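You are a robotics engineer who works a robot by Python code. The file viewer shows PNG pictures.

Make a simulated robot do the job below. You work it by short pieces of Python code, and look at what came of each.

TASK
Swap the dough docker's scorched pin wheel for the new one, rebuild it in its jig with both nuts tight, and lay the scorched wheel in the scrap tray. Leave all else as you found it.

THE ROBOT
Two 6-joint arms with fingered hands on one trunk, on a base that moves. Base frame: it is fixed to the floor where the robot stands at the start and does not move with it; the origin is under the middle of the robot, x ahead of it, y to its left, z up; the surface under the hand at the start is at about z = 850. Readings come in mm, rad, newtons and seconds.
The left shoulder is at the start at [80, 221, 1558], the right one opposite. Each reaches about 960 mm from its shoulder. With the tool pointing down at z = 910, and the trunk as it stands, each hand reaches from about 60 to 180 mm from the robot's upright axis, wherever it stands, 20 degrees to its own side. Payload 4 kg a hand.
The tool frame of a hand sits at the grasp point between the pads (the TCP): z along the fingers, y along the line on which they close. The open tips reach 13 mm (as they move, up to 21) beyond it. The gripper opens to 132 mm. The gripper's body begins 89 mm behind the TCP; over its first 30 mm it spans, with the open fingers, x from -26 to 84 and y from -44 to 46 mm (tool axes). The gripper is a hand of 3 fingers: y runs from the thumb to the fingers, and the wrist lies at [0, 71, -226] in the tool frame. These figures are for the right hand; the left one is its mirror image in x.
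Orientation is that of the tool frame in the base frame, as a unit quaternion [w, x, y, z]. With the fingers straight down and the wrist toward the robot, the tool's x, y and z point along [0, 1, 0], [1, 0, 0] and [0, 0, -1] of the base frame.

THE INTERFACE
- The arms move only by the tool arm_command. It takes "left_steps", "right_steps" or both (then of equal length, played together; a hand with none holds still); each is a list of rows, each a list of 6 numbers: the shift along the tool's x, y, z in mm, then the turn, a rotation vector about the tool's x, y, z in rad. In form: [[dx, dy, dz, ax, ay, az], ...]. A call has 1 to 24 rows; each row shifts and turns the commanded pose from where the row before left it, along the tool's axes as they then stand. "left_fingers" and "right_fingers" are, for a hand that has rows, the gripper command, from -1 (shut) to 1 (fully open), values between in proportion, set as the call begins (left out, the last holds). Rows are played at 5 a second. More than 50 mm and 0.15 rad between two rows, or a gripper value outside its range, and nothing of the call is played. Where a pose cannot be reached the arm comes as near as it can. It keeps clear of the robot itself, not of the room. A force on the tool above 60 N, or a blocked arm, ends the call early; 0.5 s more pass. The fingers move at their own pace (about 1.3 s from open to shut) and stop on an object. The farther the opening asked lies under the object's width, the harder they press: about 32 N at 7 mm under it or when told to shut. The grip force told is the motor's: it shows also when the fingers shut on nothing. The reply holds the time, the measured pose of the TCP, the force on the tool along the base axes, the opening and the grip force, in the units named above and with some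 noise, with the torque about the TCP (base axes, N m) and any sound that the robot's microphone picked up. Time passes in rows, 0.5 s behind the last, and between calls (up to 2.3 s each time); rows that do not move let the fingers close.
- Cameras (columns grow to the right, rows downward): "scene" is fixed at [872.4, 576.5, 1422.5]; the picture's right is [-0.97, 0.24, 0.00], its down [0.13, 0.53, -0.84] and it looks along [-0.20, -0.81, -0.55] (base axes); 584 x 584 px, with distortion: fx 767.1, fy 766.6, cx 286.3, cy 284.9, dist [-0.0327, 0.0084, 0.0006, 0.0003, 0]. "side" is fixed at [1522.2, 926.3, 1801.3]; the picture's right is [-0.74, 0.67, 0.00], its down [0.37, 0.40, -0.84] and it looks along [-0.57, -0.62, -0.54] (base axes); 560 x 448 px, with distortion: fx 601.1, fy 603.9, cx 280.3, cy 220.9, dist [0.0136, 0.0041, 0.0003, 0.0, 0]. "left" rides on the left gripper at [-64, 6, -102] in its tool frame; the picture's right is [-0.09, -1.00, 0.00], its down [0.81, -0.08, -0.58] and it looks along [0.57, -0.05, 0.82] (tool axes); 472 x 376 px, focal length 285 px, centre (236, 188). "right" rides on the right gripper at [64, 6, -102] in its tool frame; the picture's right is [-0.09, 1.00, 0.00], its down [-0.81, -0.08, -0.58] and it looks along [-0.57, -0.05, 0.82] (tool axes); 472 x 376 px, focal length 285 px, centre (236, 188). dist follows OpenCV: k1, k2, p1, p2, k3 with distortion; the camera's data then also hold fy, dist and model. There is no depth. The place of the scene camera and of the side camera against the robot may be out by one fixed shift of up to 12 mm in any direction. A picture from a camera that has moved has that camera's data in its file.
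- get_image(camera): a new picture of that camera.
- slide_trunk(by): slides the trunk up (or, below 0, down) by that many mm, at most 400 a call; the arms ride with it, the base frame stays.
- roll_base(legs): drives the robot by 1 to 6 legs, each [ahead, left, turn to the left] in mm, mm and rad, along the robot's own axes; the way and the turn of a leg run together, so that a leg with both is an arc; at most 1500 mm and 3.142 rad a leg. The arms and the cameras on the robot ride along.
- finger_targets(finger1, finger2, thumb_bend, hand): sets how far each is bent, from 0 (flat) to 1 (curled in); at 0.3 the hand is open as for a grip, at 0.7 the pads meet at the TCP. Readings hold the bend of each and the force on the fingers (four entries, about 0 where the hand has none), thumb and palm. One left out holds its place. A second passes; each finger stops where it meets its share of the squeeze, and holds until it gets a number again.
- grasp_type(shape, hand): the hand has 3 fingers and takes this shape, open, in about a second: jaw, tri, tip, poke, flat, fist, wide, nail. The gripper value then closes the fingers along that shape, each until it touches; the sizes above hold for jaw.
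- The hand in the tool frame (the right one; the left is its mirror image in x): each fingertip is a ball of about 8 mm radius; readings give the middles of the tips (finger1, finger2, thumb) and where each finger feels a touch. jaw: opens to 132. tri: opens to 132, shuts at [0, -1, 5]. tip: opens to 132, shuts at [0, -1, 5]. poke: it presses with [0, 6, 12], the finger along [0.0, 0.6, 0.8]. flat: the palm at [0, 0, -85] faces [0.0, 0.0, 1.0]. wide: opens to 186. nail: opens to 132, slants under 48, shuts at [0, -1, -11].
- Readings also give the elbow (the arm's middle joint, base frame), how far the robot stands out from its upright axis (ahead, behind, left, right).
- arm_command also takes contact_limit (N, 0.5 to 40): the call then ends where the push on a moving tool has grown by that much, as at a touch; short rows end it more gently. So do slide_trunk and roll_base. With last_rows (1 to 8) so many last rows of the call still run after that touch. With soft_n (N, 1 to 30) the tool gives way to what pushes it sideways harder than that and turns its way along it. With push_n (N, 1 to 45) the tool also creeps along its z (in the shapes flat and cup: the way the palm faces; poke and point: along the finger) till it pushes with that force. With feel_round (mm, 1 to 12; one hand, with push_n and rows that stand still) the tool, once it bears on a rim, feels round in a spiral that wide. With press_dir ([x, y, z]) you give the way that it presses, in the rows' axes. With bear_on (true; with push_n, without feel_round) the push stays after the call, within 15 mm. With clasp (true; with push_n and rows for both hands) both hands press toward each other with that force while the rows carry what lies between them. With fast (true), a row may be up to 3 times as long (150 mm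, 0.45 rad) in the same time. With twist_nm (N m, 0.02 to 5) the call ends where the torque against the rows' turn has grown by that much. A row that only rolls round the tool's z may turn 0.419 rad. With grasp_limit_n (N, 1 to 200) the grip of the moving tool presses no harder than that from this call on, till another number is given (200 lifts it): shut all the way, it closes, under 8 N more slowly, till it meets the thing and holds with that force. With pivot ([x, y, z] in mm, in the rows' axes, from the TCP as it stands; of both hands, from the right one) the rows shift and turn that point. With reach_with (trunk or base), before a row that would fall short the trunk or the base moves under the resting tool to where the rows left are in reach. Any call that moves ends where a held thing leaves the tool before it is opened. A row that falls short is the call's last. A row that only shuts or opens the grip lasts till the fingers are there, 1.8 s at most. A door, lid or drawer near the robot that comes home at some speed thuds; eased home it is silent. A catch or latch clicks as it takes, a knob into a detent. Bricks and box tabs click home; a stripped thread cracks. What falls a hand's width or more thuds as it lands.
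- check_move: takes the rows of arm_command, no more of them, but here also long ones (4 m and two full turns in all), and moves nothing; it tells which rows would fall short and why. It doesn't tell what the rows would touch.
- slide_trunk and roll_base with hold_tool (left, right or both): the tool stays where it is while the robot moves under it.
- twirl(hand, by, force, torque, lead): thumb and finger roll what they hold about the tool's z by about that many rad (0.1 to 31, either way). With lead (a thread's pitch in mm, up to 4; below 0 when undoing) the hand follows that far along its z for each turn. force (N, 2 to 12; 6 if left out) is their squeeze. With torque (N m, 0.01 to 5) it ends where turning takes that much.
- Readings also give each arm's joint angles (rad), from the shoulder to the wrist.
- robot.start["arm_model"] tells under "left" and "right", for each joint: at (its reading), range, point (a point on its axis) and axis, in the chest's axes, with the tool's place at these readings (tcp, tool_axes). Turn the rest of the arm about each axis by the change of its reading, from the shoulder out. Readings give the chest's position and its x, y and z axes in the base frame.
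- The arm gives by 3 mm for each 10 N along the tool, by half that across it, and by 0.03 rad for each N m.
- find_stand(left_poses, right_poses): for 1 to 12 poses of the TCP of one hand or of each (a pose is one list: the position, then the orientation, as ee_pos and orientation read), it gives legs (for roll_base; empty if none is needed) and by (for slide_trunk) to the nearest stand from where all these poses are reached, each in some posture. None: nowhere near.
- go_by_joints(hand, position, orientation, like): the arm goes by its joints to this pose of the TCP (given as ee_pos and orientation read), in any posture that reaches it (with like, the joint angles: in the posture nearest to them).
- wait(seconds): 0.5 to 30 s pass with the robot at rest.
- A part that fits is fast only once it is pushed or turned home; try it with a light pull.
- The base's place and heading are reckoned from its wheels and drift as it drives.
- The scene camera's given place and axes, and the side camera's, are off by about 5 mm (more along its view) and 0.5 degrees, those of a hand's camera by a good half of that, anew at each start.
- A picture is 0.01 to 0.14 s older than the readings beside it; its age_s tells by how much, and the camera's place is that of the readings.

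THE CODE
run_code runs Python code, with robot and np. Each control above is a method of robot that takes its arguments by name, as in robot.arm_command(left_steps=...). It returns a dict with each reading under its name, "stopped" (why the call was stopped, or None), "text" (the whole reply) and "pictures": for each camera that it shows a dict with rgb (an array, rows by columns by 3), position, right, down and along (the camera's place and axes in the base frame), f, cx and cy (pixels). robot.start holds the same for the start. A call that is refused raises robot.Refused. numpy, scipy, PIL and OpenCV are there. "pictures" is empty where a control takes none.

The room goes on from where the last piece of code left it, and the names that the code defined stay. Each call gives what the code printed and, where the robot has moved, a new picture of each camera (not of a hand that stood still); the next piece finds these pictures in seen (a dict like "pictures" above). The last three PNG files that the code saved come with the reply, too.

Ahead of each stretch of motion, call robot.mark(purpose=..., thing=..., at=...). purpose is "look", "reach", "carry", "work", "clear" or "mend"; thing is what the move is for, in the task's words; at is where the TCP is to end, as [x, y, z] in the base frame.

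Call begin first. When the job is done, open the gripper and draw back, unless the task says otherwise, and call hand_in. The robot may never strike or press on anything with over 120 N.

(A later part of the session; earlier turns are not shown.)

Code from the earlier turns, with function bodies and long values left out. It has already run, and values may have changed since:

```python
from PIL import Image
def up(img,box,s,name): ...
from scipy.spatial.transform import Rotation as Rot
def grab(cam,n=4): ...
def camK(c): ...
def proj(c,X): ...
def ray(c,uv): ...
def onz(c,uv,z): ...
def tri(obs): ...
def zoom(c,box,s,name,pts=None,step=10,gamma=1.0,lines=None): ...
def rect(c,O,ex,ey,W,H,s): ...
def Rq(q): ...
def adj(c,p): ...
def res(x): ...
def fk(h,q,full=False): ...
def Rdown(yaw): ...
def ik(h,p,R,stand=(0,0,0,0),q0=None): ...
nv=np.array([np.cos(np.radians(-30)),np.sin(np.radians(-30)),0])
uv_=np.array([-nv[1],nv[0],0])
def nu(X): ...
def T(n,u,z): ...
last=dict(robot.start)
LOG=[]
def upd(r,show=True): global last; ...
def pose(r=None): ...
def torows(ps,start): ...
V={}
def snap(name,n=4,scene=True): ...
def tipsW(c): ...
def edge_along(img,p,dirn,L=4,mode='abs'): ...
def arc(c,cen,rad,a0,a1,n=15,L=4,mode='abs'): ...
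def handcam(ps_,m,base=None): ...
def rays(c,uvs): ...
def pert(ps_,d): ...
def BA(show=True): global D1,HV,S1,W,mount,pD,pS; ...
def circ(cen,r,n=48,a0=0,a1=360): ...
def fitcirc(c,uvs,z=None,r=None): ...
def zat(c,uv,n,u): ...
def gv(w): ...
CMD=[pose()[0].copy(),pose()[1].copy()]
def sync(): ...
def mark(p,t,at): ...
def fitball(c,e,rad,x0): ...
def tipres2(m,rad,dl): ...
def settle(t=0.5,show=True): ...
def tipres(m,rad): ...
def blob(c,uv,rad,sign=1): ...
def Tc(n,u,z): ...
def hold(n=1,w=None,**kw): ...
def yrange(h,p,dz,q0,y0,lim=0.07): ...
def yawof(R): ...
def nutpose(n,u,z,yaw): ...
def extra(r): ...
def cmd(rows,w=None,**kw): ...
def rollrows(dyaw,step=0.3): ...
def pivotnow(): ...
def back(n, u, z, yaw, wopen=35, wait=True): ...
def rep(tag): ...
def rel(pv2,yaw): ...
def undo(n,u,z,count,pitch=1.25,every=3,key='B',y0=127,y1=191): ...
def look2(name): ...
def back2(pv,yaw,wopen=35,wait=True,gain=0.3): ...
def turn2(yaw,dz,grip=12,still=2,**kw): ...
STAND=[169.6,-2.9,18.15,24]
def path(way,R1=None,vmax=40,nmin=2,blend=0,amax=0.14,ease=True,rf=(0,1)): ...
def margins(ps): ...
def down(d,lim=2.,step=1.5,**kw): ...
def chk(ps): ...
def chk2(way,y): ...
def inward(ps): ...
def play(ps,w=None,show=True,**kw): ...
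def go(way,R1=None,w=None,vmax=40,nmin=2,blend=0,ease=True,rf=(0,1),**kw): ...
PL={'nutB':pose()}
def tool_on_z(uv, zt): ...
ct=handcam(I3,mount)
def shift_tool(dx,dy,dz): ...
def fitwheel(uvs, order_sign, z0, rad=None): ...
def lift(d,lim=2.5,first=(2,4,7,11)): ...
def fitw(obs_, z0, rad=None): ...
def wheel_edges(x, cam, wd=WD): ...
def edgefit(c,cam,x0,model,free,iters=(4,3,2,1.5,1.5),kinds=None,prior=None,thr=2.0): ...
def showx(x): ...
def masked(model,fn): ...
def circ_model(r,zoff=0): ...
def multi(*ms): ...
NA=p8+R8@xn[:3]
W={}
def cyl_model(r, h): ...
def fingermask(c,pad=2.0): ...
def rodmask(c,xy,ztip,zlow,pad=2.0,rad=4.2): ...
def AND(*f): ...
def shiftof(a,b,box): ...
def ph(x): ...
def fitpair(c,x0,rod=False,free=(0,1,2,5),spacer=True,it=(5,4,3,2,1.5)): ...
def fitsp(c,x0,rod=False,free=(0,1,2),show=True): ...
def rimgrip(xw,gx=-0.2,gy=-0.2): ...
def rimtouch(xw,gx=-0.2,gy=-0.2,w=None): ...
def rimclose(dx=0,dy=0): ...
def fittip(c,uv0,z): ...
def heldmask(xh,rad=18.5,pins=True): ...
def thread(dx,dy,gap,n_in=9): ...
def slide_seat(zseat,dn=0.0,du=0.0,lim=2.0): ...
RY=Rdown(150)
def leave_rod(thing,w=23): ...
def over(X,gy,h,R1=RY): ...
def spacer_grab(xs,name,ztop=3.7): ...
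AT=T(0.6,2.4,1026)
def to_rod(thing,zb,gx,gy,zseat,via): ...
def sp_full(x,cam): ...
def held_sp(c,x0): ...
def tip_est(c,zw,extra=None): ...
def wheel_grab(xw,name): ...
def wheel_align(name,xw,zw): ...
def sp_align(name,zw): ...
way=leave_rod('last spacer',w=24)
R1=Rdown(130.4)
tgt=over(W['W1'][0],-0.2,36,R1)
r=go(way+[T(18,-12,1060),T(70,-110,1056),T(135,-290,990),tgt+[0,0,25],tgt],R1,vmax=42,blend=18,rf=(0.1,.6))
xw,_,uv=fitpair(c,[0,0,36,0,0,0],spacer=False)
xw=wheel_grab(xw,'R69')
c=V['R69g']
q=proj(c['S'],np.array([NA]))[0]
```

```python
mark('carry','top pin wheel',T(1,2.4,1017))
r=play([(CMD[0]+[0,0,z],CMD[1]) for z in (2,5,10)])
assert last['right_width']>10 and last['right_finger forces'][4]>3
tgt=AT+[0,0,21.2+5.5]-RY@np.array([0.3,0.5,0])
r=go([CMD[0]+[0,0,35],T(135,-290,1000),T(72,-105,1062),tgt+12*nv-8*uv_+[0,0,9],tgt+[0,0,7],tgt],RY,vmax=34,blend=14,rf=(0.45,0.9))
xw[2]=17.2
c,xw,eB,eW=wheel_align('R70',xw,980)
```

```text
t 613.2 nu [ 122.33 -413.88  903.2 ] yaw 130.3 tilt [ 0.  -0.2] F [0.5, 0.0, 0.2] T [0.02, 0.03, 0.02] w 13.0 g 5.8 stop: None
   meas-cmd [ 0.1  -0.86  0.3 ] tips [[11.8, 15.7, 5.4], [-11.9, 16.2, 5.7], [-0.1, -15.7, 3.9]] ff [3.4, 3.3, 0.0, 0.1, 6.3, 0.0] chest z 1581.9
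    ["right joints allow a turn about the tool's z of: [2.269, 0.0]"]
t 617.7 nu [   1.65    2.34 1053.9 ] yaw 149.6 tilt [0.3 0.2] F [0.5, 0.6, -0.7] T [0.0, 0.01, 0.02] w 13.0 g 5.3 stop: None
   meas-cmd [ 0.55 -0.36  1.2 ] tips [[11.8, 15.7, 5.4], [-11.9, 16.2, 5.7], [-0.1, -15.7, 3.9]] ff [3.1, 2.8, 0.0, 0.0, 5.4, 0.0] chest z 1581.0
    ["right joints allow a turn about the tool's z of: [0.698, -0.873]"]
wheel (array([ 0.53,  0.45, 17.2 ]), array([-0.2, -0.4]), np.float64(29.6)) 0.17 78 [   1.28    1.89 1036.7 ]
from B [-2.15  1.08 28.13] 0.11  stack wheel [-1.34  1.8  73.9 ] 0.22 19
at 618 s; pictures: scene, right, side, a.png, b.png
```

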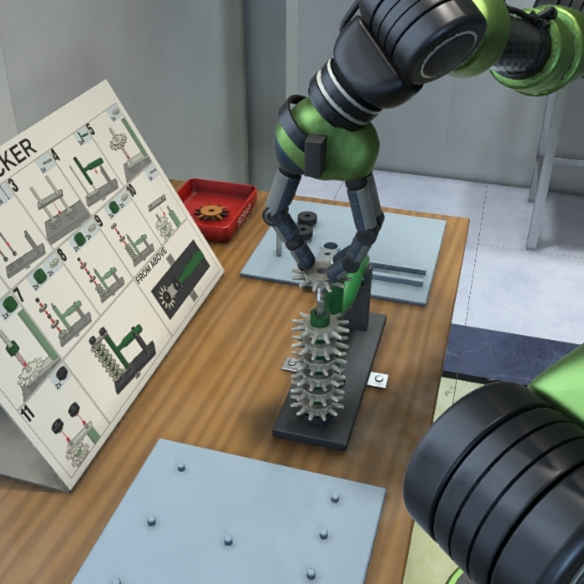

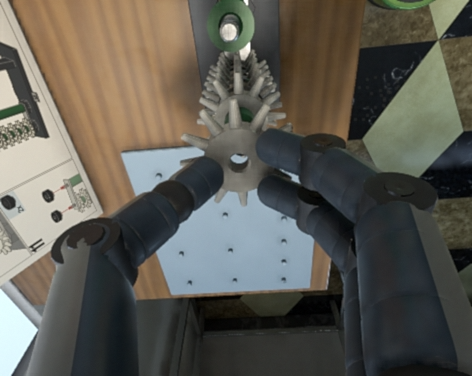

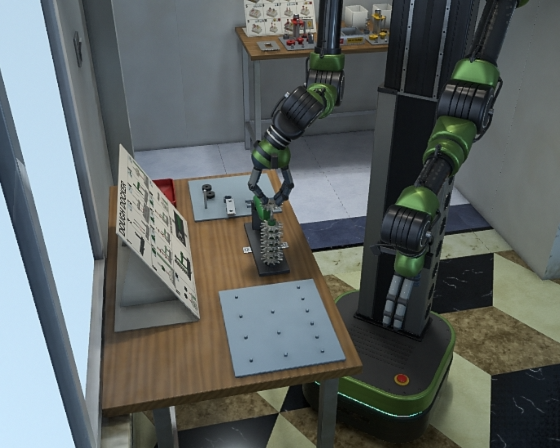

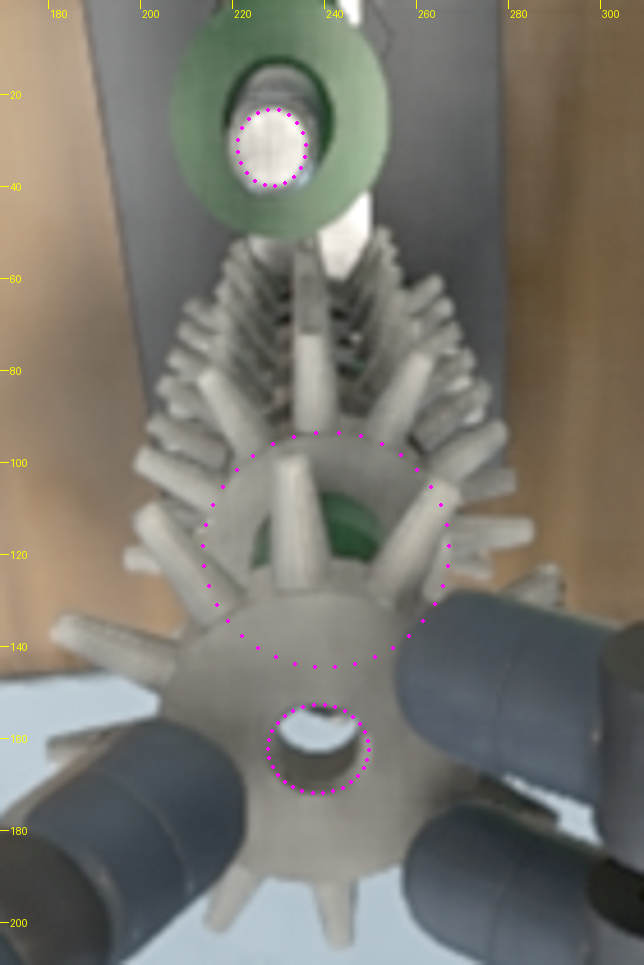

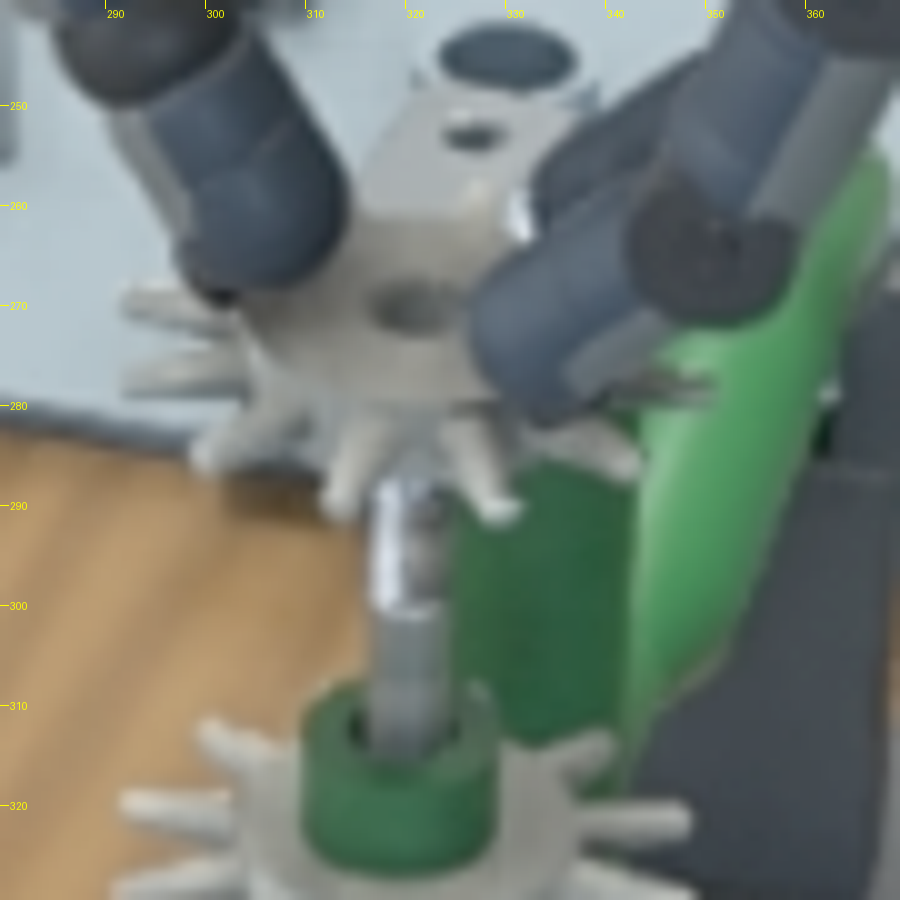

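```python
print(tool_on_z((239,154.8),29))
r=thread(-2.1,0.65,7,n_in=9)
c=snap('R71')
zoom(c,(160,90,330,250),5.5,'a.png',step=20,gamma=0.8)
if not r['stopped'] and np.hypot(*last['right_ft_force'][:2])<2 and last['right_width']>10:
    r=slide_seat(1017.4,0.0,0); print(last.get('right_touch'))
    c=snap('R72')
zoom(c['S'],(270,250,380,380),7,'b.png',step=20,gamma=0.7)
for k in('plate','plate_on'): print(k,nu(PL[k][0]),yawof(PL[k][1]))
zoom(V['K14'],(100,0,400,376),2.6,'c.png',step=20,gamma=0.8)
print(nu(V['K14']['pose'][0]),yawof(V['K14']['pose'][1]))
```

```text
[-3.89  0.33 29.  ]
t 620.3 nu [   0.77    4.26 1039.6 ] yaw 149.6 tilt [0.2 0.3] F [0.6, -0.2, -0.5] T [0.0, -0.02, -0.02] w 13.0 g 6.2 stop: None
   meas-cmd [ 0.32 -0.54  1.9 ] tips [[11.8, 15.7, 5.4], [-11.9, 16.2, 5.7], [-0.1, -15.7, 3.9]] ff [3.1, 2.8, 0.0, 0.0, 5.5, 0.1] chest z 1581.0
    ["right joints allow a turn about the tool's z of: [0.698, -0.873]"]
t 623.0 nu [   0.27    4.54 1017.7 ] yaw 149.6 tilt [0.2 0.3] F [1.1, 0.3, 0.9] T [-0.01, -0.01, 0.0] w 13.2 g 6.1 stop: stopped in row 11 (right hand): the force on the tool changed by as much as was asked; the commanded pose now lies on the row's line, as far along as the tool got
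   meas-cmd [0. 0. 0.] tips [[12.1, 16.3, 4.8], [-11.9, 16.2, 5.7], [-0.1, -15.7, 3.9]] ff [3.6, 3.1, 0.1, 0.1, 5.9, 0.1] chest z 1580.9
    ["right joints allow a turn about the tool's z of: [0.873, -0.873]", "stopped in row 11 (right hand): the force on the tool changed by as much as was asked; the commanded pose now lies on the row's line, as far along as the tool got"]
[[6.9, 15.5, 13.4], [-6.5, 13.3, 13.5], [-0.1, -16.8, 14.8]]
plate [  66.24 -292.93  879.9 ] 146.10445837441188
plate_on [   1.66  -41.07 1015.3 ] 150.25776887959836
[  66.34 -293.91  904.4 ] 146.10455360382952
at 623 s; pictures: scene, right, side, a.png, b.png, c.png
```

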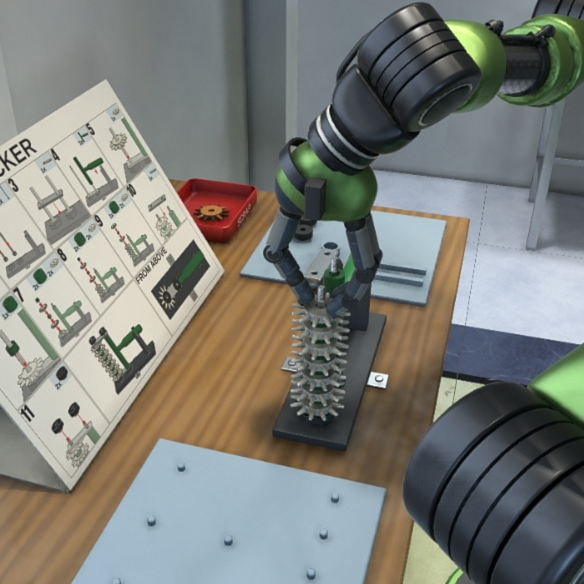

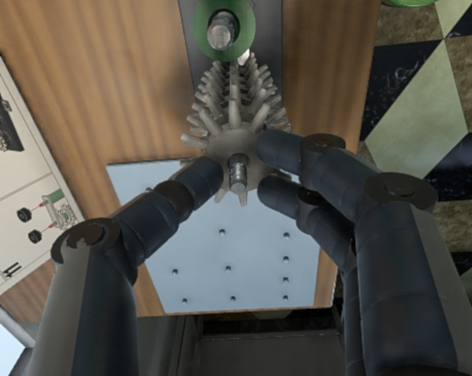

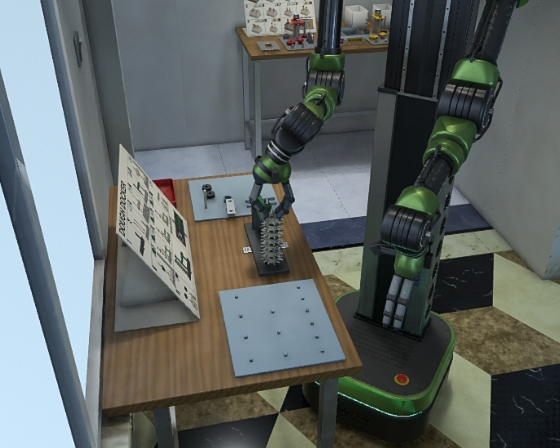

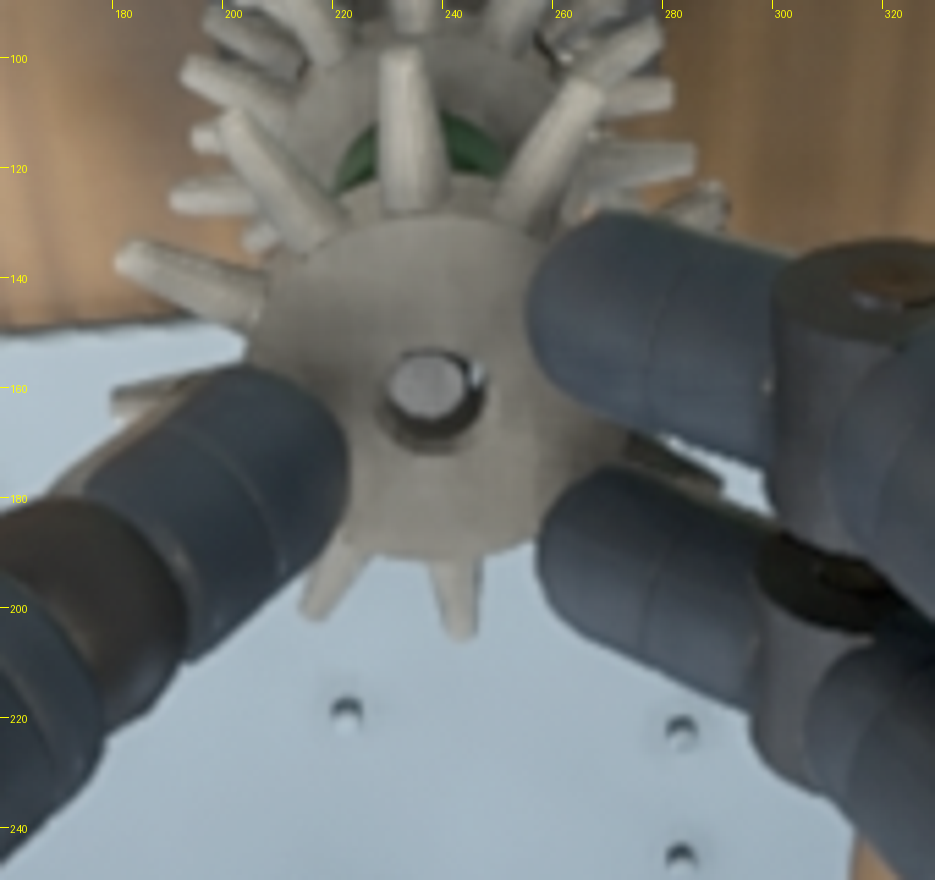

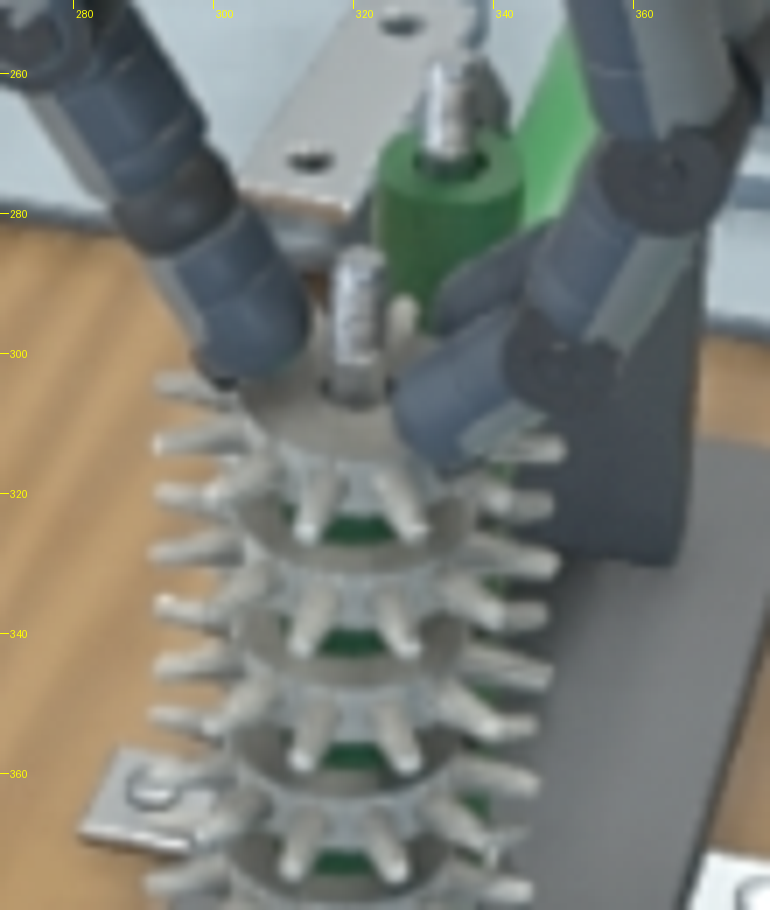

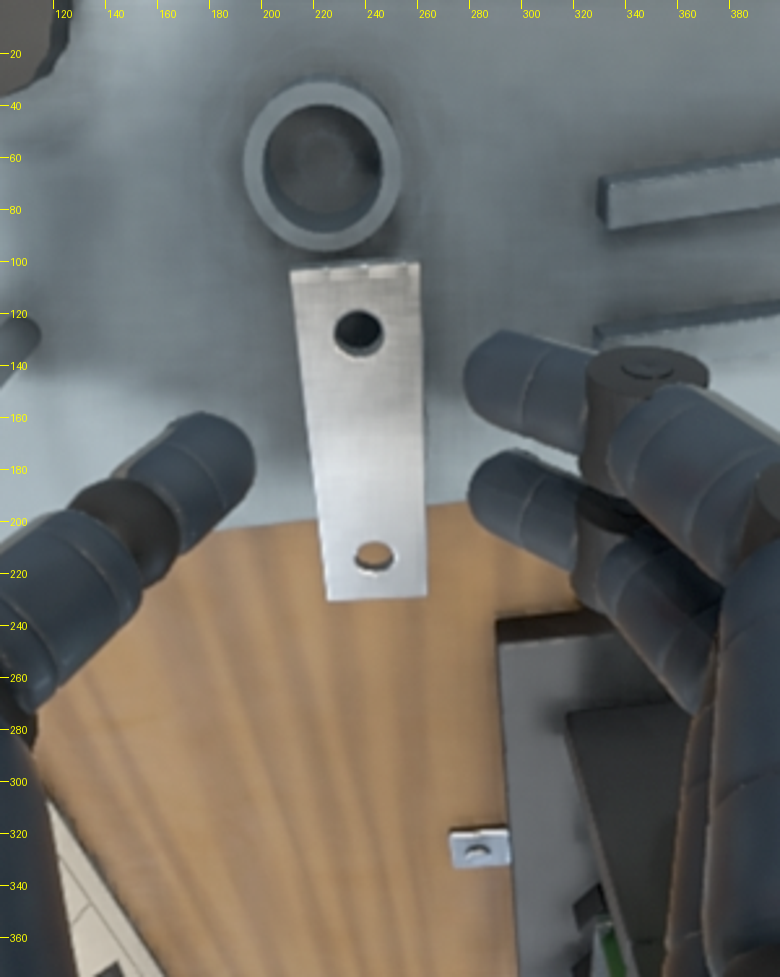

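```python
PD=dict(L=79.,W=24.,rh=5.0,s=27.5)
def plate_model(x,cam):
    # x: centre of the top face, tilt x, tilt y, turn; optional L,W,rh
    L,Wd,rh=(x[6:9] if len(x)>6 else (PD['L'],PD['W'],PD['rh']))
    Rw=Rot.from_rotvec([x[3],x[4],0]).as_matrix()@Rot.from_rotvec([0,0,x[5]]).as_matrix()
    P_=[];Tn=[];K=[]
    for t in np.linspace(-.46,.46,20):
        for s in(-1,1): P_.append([t*L,s*Wd/2,0]);Tn.append([1,0,0]);K.append(0)
    for t in np.linspace(-.38,.38,8):
        P_.append([-L/2,t*Wd,0]);Tn.append([0,1,0]);K.append(1)
        P_.append([L/2,t*Wd,0]);Tn.append([0,1,0]);K.append(2)
    for s in(-1,1):
        for a in np.radians(np.arange(0,360,15)): P_.append([s*PD['s']+rh*np.cos(a),rh*np.sin(a),0]);Tn.append([-np.sin(a),np.cos(a),0]);K.append(3 if s<0 else 4)
    return x[:3]+np.array(P_)@Rw.T,np.array(Tn)@Rw.T,np.array(K)
def holes(x):
    Rw=Rot.from_rotvec([x[3],x[4],0]).as_matrix()@Rot.from_rotvec([0,0,x[5]]).as_matrix()
    return x[:3]+Rw@[-PD['s'],0,0],x[:3]+Rw@[PD['s'],0,0]
k=V['K14']; A_=tool_on_z((243.5,213),29);B_=tool_on_z((237.5,127.5),29); print(A_,B_)
x0=np.r_[(A_+B_)/2,0,0,np.arctan2(*(B_-A_)[[1,0]]),79,24,5]
xp,med,n,uv=edgefit(k,ct,x0,plate_model,[0,1,2,5,6,7,8],iters=(4,3,2,1.5)); print(xp.round(2),med,n); p,R=k['pose']; print(nu(p+R@xp[:3]))
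zoom(k,(190,90,290,240),6,'a.png',step=20,pts=uv)
im=Image.new('RGB',(1200,750))
for i,nm in enumerate(('K11','K12','K13')):
    im.paste(zoom(V[nm],(160,40,320,340),2.5,'t.png',step=20,gamma=0.8),(i*400,0)); print(nm,nu(V[nm]['pose'][0]),V[nm]['tips'])
im.save('b.png')
for l in LOG:
    if 'right_touch' in l and 15<l['right_width']<26 and 250<l['time_s']<340: print(l['time_s'],nu(np.array(l['right_ee_pos'])),l['right_width'],l['right_touch'],l['right_finger forces'])
```

```text
[-43.69  -0.2   29.  ] [11.34  0.84 29.  ]
[-16.1    0.3   28.01   0.     0.     0.02  81.02  23.55   4.62] 0.13046735288213857 104
[  67.18 -277.85  876.37]
K11 [   2.    -41.46 1045.7 ] [[ 11.6  18.7   5.2]
 [-12.3  17.7   4. ]
 [ -0.1 -18.3   3.1]]
K12 [  66.77 -292.85  893.2 ] [[ 11.   17.8   4.2]
 [-12.5  17.2   5.4]
 [  0.1 -17.7   3.6]]
K13 [  66.24 -292.93  879.9 ] [[ 11.   17.8   4.2]
 [-12.5  17.2   5.4]
 [  0.  -17.9   3.2]]
251.1 [   1.74    3.78 1029.  ] 21.4 [[7.9, 16.1, 5.0], [-7.1, 15.1, 5.0], [-1.5, -12.3, 3.4]] [6.4, 6.6, 0.0, 0.0, 11.8, 0.0]
256.2 [   2.17    1.83 1029.7 ] 22.2 [[7.8, 13.5, 4.3], [-9.9, 13.7, 4.9], [1.4, -13.1, 4.5]] [4.9, 6.1, 0.1, 0.1, 10.2, 0.0]
262.1 [   2.18    3.22 1029.7 ] 21.2 [[8.7, 13.2, 4.9], [-8.8, 14.3, 4.8], [-0.2, -13.3, 3.7]] [5.4, 7.1, 0.1, 0.0, 11.7, 0.1]
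267.1 [   1.37    3.22 1030.3 ] 23.4 [[9.5, 14.1, 4.9], [-8.0, 13.8, 5.4], [-1.1, -13.3, 3.5]] [5.1, 5.8, 0.0, 0.1, 9.9, 0.0]
272.4 [   2.66    3.39 1031.4 ] 22.5 [[7.2, 13.8, 5.0], [-8.1, 14.4, 4.9], [0.9, -12.5, 3.5]] [6.4, 6.5, 0.0, 0.1, 11.3, 0.1]
278.3 [   2.4     3.24 1031.6 ] 21.8 [[8.4, 13.4, 4.7], [-9.1, 12.7, 5.2], [0.0, -13.0, 4.1]] [5.5, 5.7, 0.0, 0.0, 10.9, 0.1]
283.7 [   1.75    2.17 1030.5 ] 22.3 [[8.7, 11.7, 5.4], [-8.0, 13.7, 4.7], [-0.9, -14.0, 2.4]] [5.9, 5.3, 0.0, 0.0, 10.2, 0.0]
289.3 [   2.36    2.52 1031.1 ] 22.5 [[8.7, 15.1, 4.6], [-7.7, 13.4, 4.8], [1.2, -13.3, 4.2]] [6.8, 5.7, 0.0, 0.1, 10.6, 0.0]
295.0 [   2.91    2.95 1032.2 ] 23.5 [[8.5, 14.2, 5.6], [-9.0, 14.2, 5.1], [1.1, -12.1, 2.9]] [4.7, 5.9, 0.1, 0.1, 10.1, 0.0]
300.2 [   2.87    2.23 1033.3 ] 23.3 [[9.3, 13.2, 4.9], [-7.9, 13.6, 5.3], [0.0, -13.1, 3.0]] [4.7, 5.6, 0.0, 0.1, 9.9, 0.1]
306.2 [   2.37    1.49 1033.8 ] 22.6 [[7.7, 14.5, 5.2], [-8.1, 13.5, 4.7], [-1.8, -12.2, 3.1]] [5.4, 5.8, 0.0, 0.1, 10.2, 0.0]
311.8 [   2.56    4.37 1033.5 ] 21.8 [[8.0, 13.0, 4.5], [-9.5, 13.5, 5.7], [1.0, -13.9, 3.0]] [4.1, 6.6, 0.0, 0.0, 9.5, 0.0]
317.9 [   3.23    3.6  1034.6 ] 21.6 [[8.8, 13.6, 5.2], [-10.1, 14.3, 5.4], [-0.9, -12.1, 4.4]] [5.9, 6.4, 0.1, 0.1, 11.8, 0.0]
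319.7 [   1.77    1.94 1054.7 ] 21.9 [[9.0, 14.3, 4.9], [-8.7, 13.8, 5.1], [-0.1, -12.2, 3.3]] [6.2, 6.3, 0.0, 0.1, 11.9, 0.0]
323.8 [ 125.26 -413.35  887.1 ] 21.9 [[8.6, 14.6, 5.6], [-8.9, 13.7, 5.3], [0.1, -12.0, 3.3]] [6.2, 6.5, 0.0, 0.0, 11.8, 0.0]
326.6 [ 124.9  -413.33  874.2 ] 21.9 [[9.7, 13.2, 5.0], [-8.6, 13.7, 5.6], [-0.1, -12.9, 4.7]] [6.0, 8.0, 0.1, 0.0, 12.7, 0.0]
336.0 [   1.66  -41.07 1015.3 ] 21.7 [[11.5, 12.9, 5.2], [-11.2, 12.0, 4.6], [-0.3, -11.0, 4.2]] [4.1, 5.3, 0.0, 0.1, 9.5, 0.0]
338.4 [   2.    -41.46 1045.7 ] 21.7 [[12.4, 12.9, 4.1], [-11.1, 11.8, 5.0], [0.6, -11.2, 4.2]] [4.6, 5.0, 0.0, 0.1, 9.6, 0.0]
at 623 s; pictures: a.png, t.png, b.png
```

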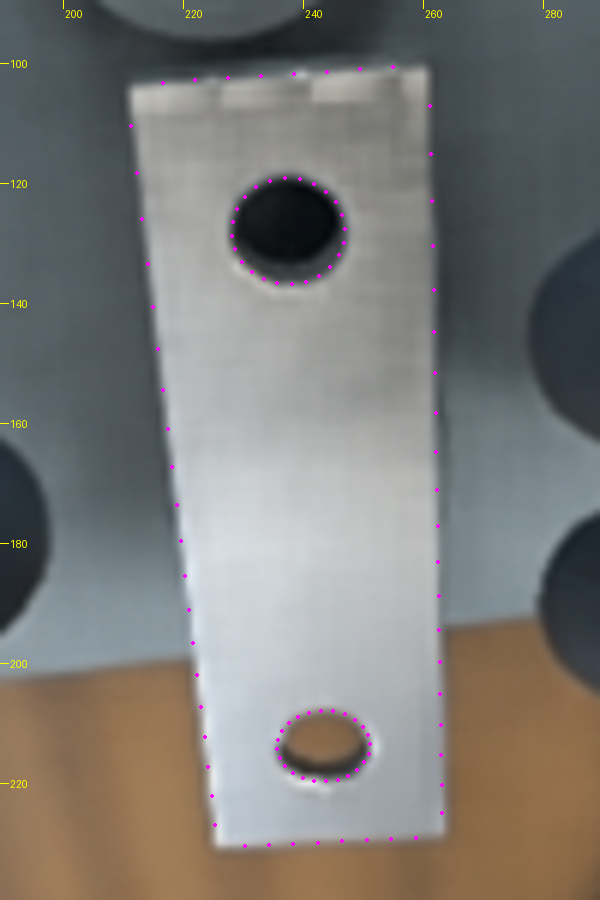

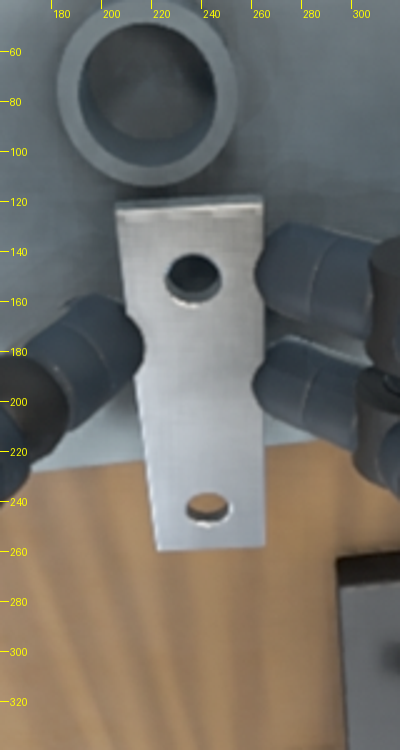

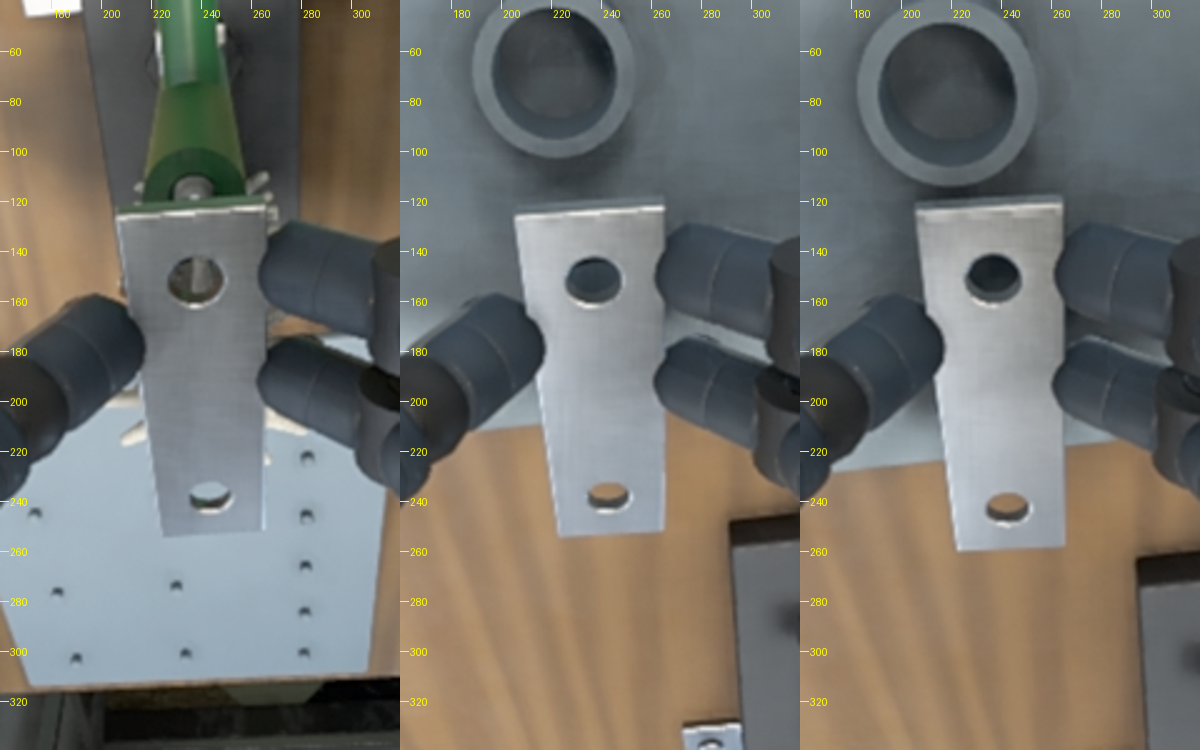

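```python
PD.update(L=80.5,W=23.6,rh=4.65)
for nm in('K11','K12','K13'):
    k=V[nm]; x,med,n,uv=edgefit(k,ct,[-16,0.3,4,0,0.05 if nm!='K13' else 0,0.02],masked(plate_model,fingermask(k)),range(6),iters=(4,3,2,1.5),kinds=[0,1,3,4]); print(nm,x[:3].round(2),np.degrees(x[3:]).round(1),round(med,2),[h.round(1) for h in holes(x)])
for l in LOG:
    if 337<l['time_s']<356: print(l['time_s'],nu(np.array(l['right_ee_pos'])),l['right_elbow'],l['stopped'])
R1=PL['plate'][1]; tgt=T(66.3,-292.5,903)
ps=path([CMD[0]*[1,1,0]+[0,0,1056],T(20,-20,1062),T(62,-115,1060),T(85,-255,975),tgt+[0,0,25],tgt],R1,vmax=40,blend=18,rf=(0.1,.6)); print(len(ps),chk(ps)); print(margins(ps).round(2))
```

```text
K11 [-18.38  -0.01   8.99] [2.4 2.4 1.6] 0.2 [array([-45.8,  -0.8,  10.1]), array([9.1, 0.8, 7.9])]
K12 [-15.81  -0.27   5.07] [1.  4.6 1.6] 0.23 [array([-43.2,  -1.1,   7.3]), array([11.6,  0.5,  2.9])]
K13 [-15.88  -0.42   3.75] [0.3 0.6 1.9] 0.19 [array([-43.4,  -1.3,   4.1]), array([11.6,  0.5,  3.4])]
338.4 [   2.    -41.46 1045.7 ] [330.2, -182.2, 1205.6] None
341.1 [  66.77 -292.85  893.2 ] [227.3, -162.0, 1220.9] None
344.1 [  66.24 -292.93  879.9 ] [235.8, -166.0, 1215.0] stopped in row 11 (right hand): the force on the tool changed by as much as was asked; the commanded pose now lies on the row's line, as far along as the tool got
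345.2 [  67.04 -292.92  879.2 ] [233.8, -167.5, 1215.6] None
346.4 [  66.34 -293.91  904.4 ] [227.8, -164.0, 1217.6] None
349.2 [  -0.2     1.15 1071.8 ] [354.6, -165.2, 1206.9] None
350.1 [  -0.03    1.25 1071.9 ] [354.6, -165.2, 1206.9] None
351.9 [   2.27    1.66 1051.3 ] [350.4, -166.0, 1209.2] None
352.4 [   2.19    1.61 1051.3 ] [349.4, -167.5, 1208.3] None
353.6 [   0.09    2.25 1013.4 ] [341.8, -168.1, 1208.1] None
355.7 [   0.14    2.16 1013.8 ] [344.4, -170.4, 1208.0] None
14 every row is in reach
[0.51 0.46 0.47 0.49 0.53 0.55 0.55 0.56 0.51 0.43 0.38 0.34 0.34 0.35]
at 623 s; pictures: scene, side
```

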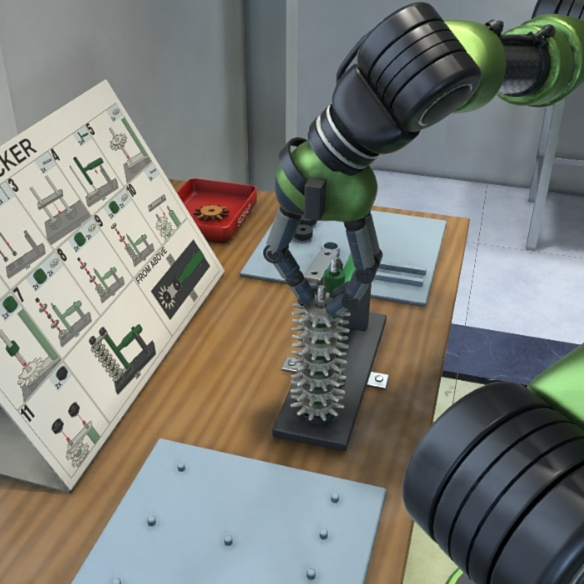

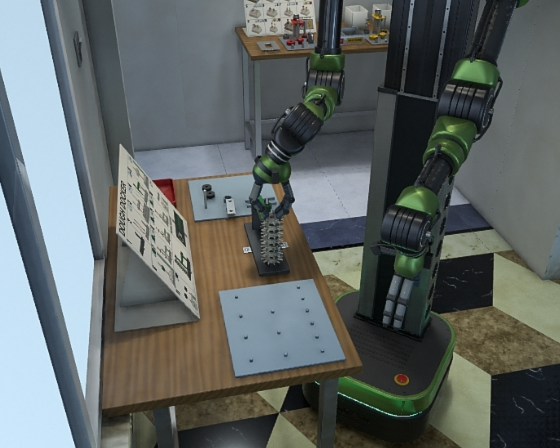

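```python
def elb(ps):
    STAND[3]=last['chest position'][2]-1557.6
    q=np.array(last['right_joint angles']); o=[]
    for p,R in ps:
        q,m=ik('right',p,R,STAND,q); o.append(np.round(fk('right',q,True)[2][3]))
    return np.array(o)
print(inward(ps)); print(elb(ps)[:,0])
ps2=path([CMD[0]*[1,1,0]+[0,0,1056],T(22,-20,1062),T(70,-115,1056),T(92,-250,960),tgt+[0,0,14],tgt],R1,vmax=40,blend=18,rf=(0.1,.6)); print(inward(ps2),elb(ps2)[:,0],chk(ps2))
for l in LOG:
    if l['stopped'] and 'force on the tool changed' not in l['stopped']: print(l['time_s'],nu(np.array(l['right_ee_pos'])),l['right_elbow'],l['right_joint angles'],l['stopped'][:150])
```

```text
[16. 16. 11.  5.  1.  0.  3.  9. 18. 28. 37. 46. 49. 48.]
[128. 130. 124. 108.  91.  74.  52.  33.  20.  13.   5.  -2.  -3.   0.]
[16. 16. 11.  6.  1. -0.  2.  7. 14. 22. 31. 41. 47. 48.] [128. 130. 125. 111.  96.  81.  60.  42.  30.  22.  14.   4.  -1.   0.] every row is in reach
372.7 [   1.85    2.8  1028.3 ] [342.6, -171.3, 1205.1] [-0.236, -0.028, 0.0, 1.852, -0.412, -1.26, -2.487] stopped in row 8 (right hand): the held thing left the tool; the commanded pose is now the measured one
at 623 s; pictures: scene, side
```

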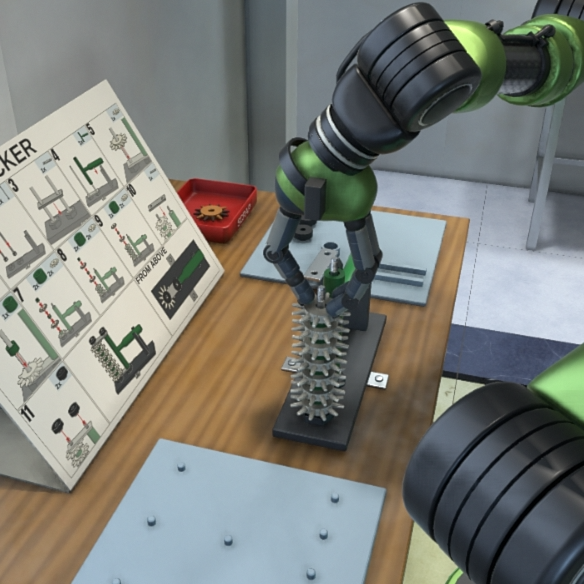

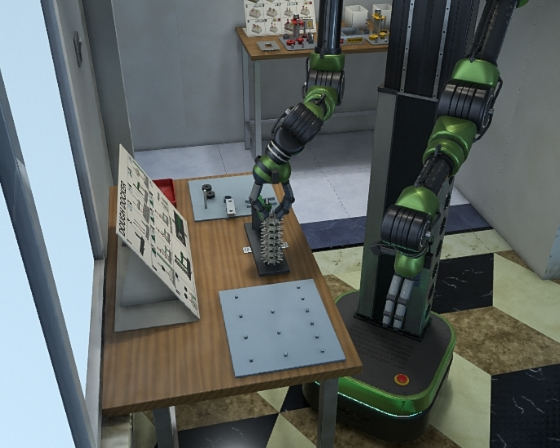

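```python
mark('clear','top pin wheel',CMD[0]*[1,1,0]+[0,0,1055])
hold(1,w=24,show=False)
mark('reach','top plate',T(66.3,-293,880))
r=go([CMD[0]*[1,1,0]+[0,0,1056],T(22,-20,1062),T(70,-115,1056),T(92,-250,960),tgt+[0,0,14],tgt],R1,w=36,vmax=40,blend=18,rf=(0.1,.6))
c=snap('R73'); p,R=c['pose']
xp,med,n,uv=edgefit(c,ct,[-16,0.3,26.5,0,0,0.02],plate_model,[0,1,2,5],iters=(6,4,3,2,1.5),kinds=[0,1,3,4]); print(xp[:3].round(2),np.degrees(xp[3:]).round(1),round(med,2),nu(p+R@xp[:3]))
zoom(c,(160,40,330,280),4,'a.png',step=20,pts=uv)
zoom(c['S'],(270,250,380,430),5.5,'c.png',step=20,gamma=0.7)
```

```text
["right joints allow a turn about the tool's z of: [0.873, -0.873]"]
t 627.4 nu [  68.89 -292.32  903.6 ] yaw 146.6 tilt [ 0.2 -0.1] F [0.6, -0.3, 0.3] T [0.01, 0.04, 0.0] w 35.6 g 0.0 stop: None
   meas-cmd [2.59 0.18 0.6 ] tips [[11.7, 25.6, 5.9], [-12.2, 26.2, 4.7], [-0.9, -27.5, 4.4]] ff [0.1, 0.0, 0.0, 0.1, 0.1, 0.0] chest z 1581.1
    ["right joints allow a turn about the tool's z of: [2.094, -0.175]"]
[-14.75   1.7   27.92] [0.  0.  1.5] 0.17 [  68.17 -277.55  875.65]
at 627 s; pictures: scene, right, side, a.png, c.png
```

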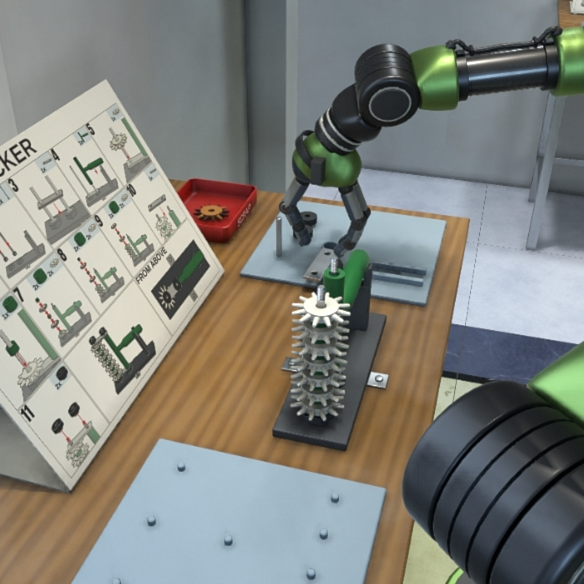

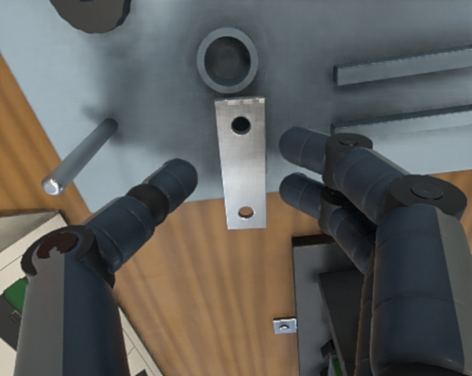

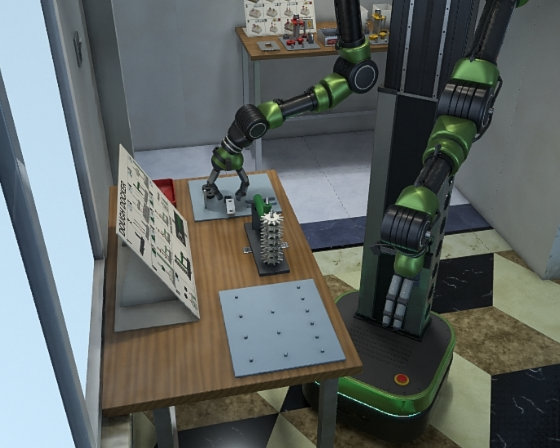

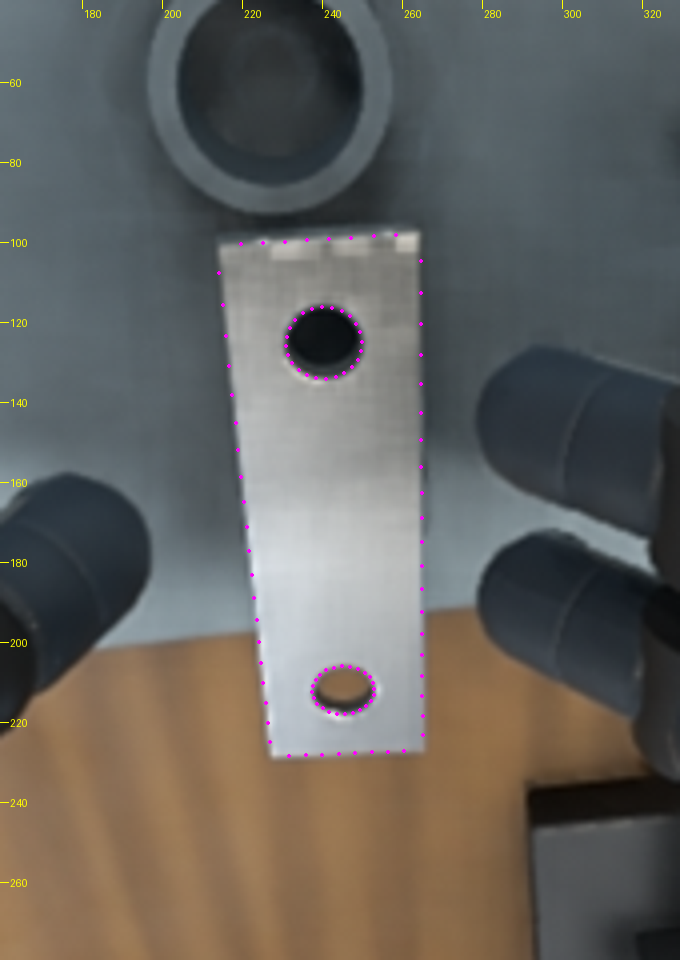

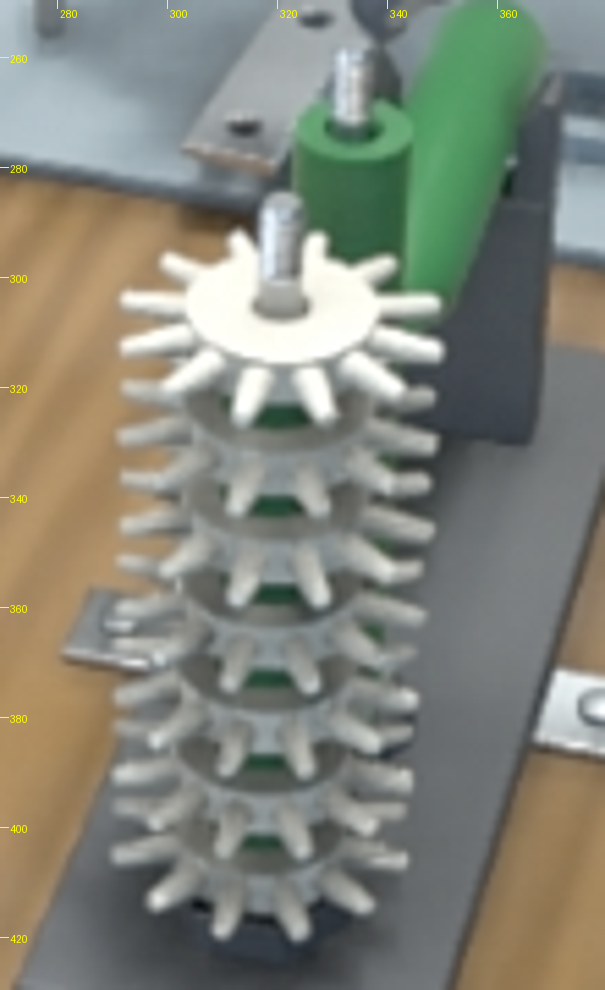

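```python
p1=shift_tool(-0.7,1.6,24.3)
r=go(p1,nmin=4,w=33,contact_limit=2.0)
c=snap('R74'); p,R=c['pose']
xp,med,n,uv=edgefit(c,ct,[-14,0,3.6,0,0,0.025],masked(plate_model,fingermask(c)),[0,1,2,5],iters=(6,4,3,2,1.5),kinds=[0,1,3,4]); print(xp[:3].round(2),np.degrees(xp[3:]).round(1),round(med,2),nu(p+R@xp[:3]))
zoom(c,(160,40,330,280),4,'a.png',step=20,pts=uv)
if not r['stopped'] and abs(xp[1])<2 and abs(xp[2]-3.5)<2:
    r=play([(shift_tool(0,0.5*(xp[1]+0.2),0.7*(xp[2]-3.3)),CMD[1])]*3,w=0,grasp_limit_n=13); print(last.get('right_touch'))
    c=snap('R75')
    xp,med,n,uv=edgefit(c,ct,xp,masked(plate_model,fingermask(c)),range(6),iters=(4,3,2,1.5),kinds=[0,1,3,4]); print(xp[:3].round(2),np.degrees(xp[3:]).round(1),round(med,2))
    zoom(c,(160,40,330,280),4,'b.png',step=20,pts=uv)
```

```text
t 629.0 nu [  66.04 -293.39  879.1 ] yaw 146.6 tilt [ 0.2 -0.1] F [-0.1, -0.5, -1.1] T [0.03, 0.02, -0.01] w 33.8 g 0.1 stop: None
   meas-cmd [ 1.26 -1.73  0.4 ] tips [[12.1, 24.8, 5.0], [-12.1, 23.9, 4.4], [-0.3, -25.3, 3.9]] ff [0.0, 0.0, 0.0, 0.0, 0.1, 0.1] chest z 1581.1
    ["right joints allow a turn about the tool's z of: [2.269, -0.175]"]
[-14.87  -0.66   3.27] [0.  0.  1.4] 0.19 [  67.6  -278.59  875.8 ]
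t 630.1 nu [  65.82 -293.4   878.8 ] yaw 146.6 tilt [ 0.2 -0.1] F [-1.3, 0.0, 0.7] T [0.03, 0.03, 0.02] w 21.9 g 13.1 stop: None
   meas-cmd [ 0.81 -1.73  0.08] tips [[11.5, 19.1, 5.4], [-11.6, 17.6, 5.1], [0.0, -16.4, 3.6]] ff [4.9, 4.9, 0.0, 0.1, 9.2, 0.0] chest z 1581.1
    ["right joints allow a turn about the tool's z of: [2.269, -0.175]"]
[[11.9, 13.0, 5.0], [-12.7, 13.2, 5.4], [0.9, -11.1, 3.1]]
[-15.16   0.87   2.49] [1.4 0.4 1. ] 0.19
at 630 s; pictures: scene, right, side, a.png, b.png
```

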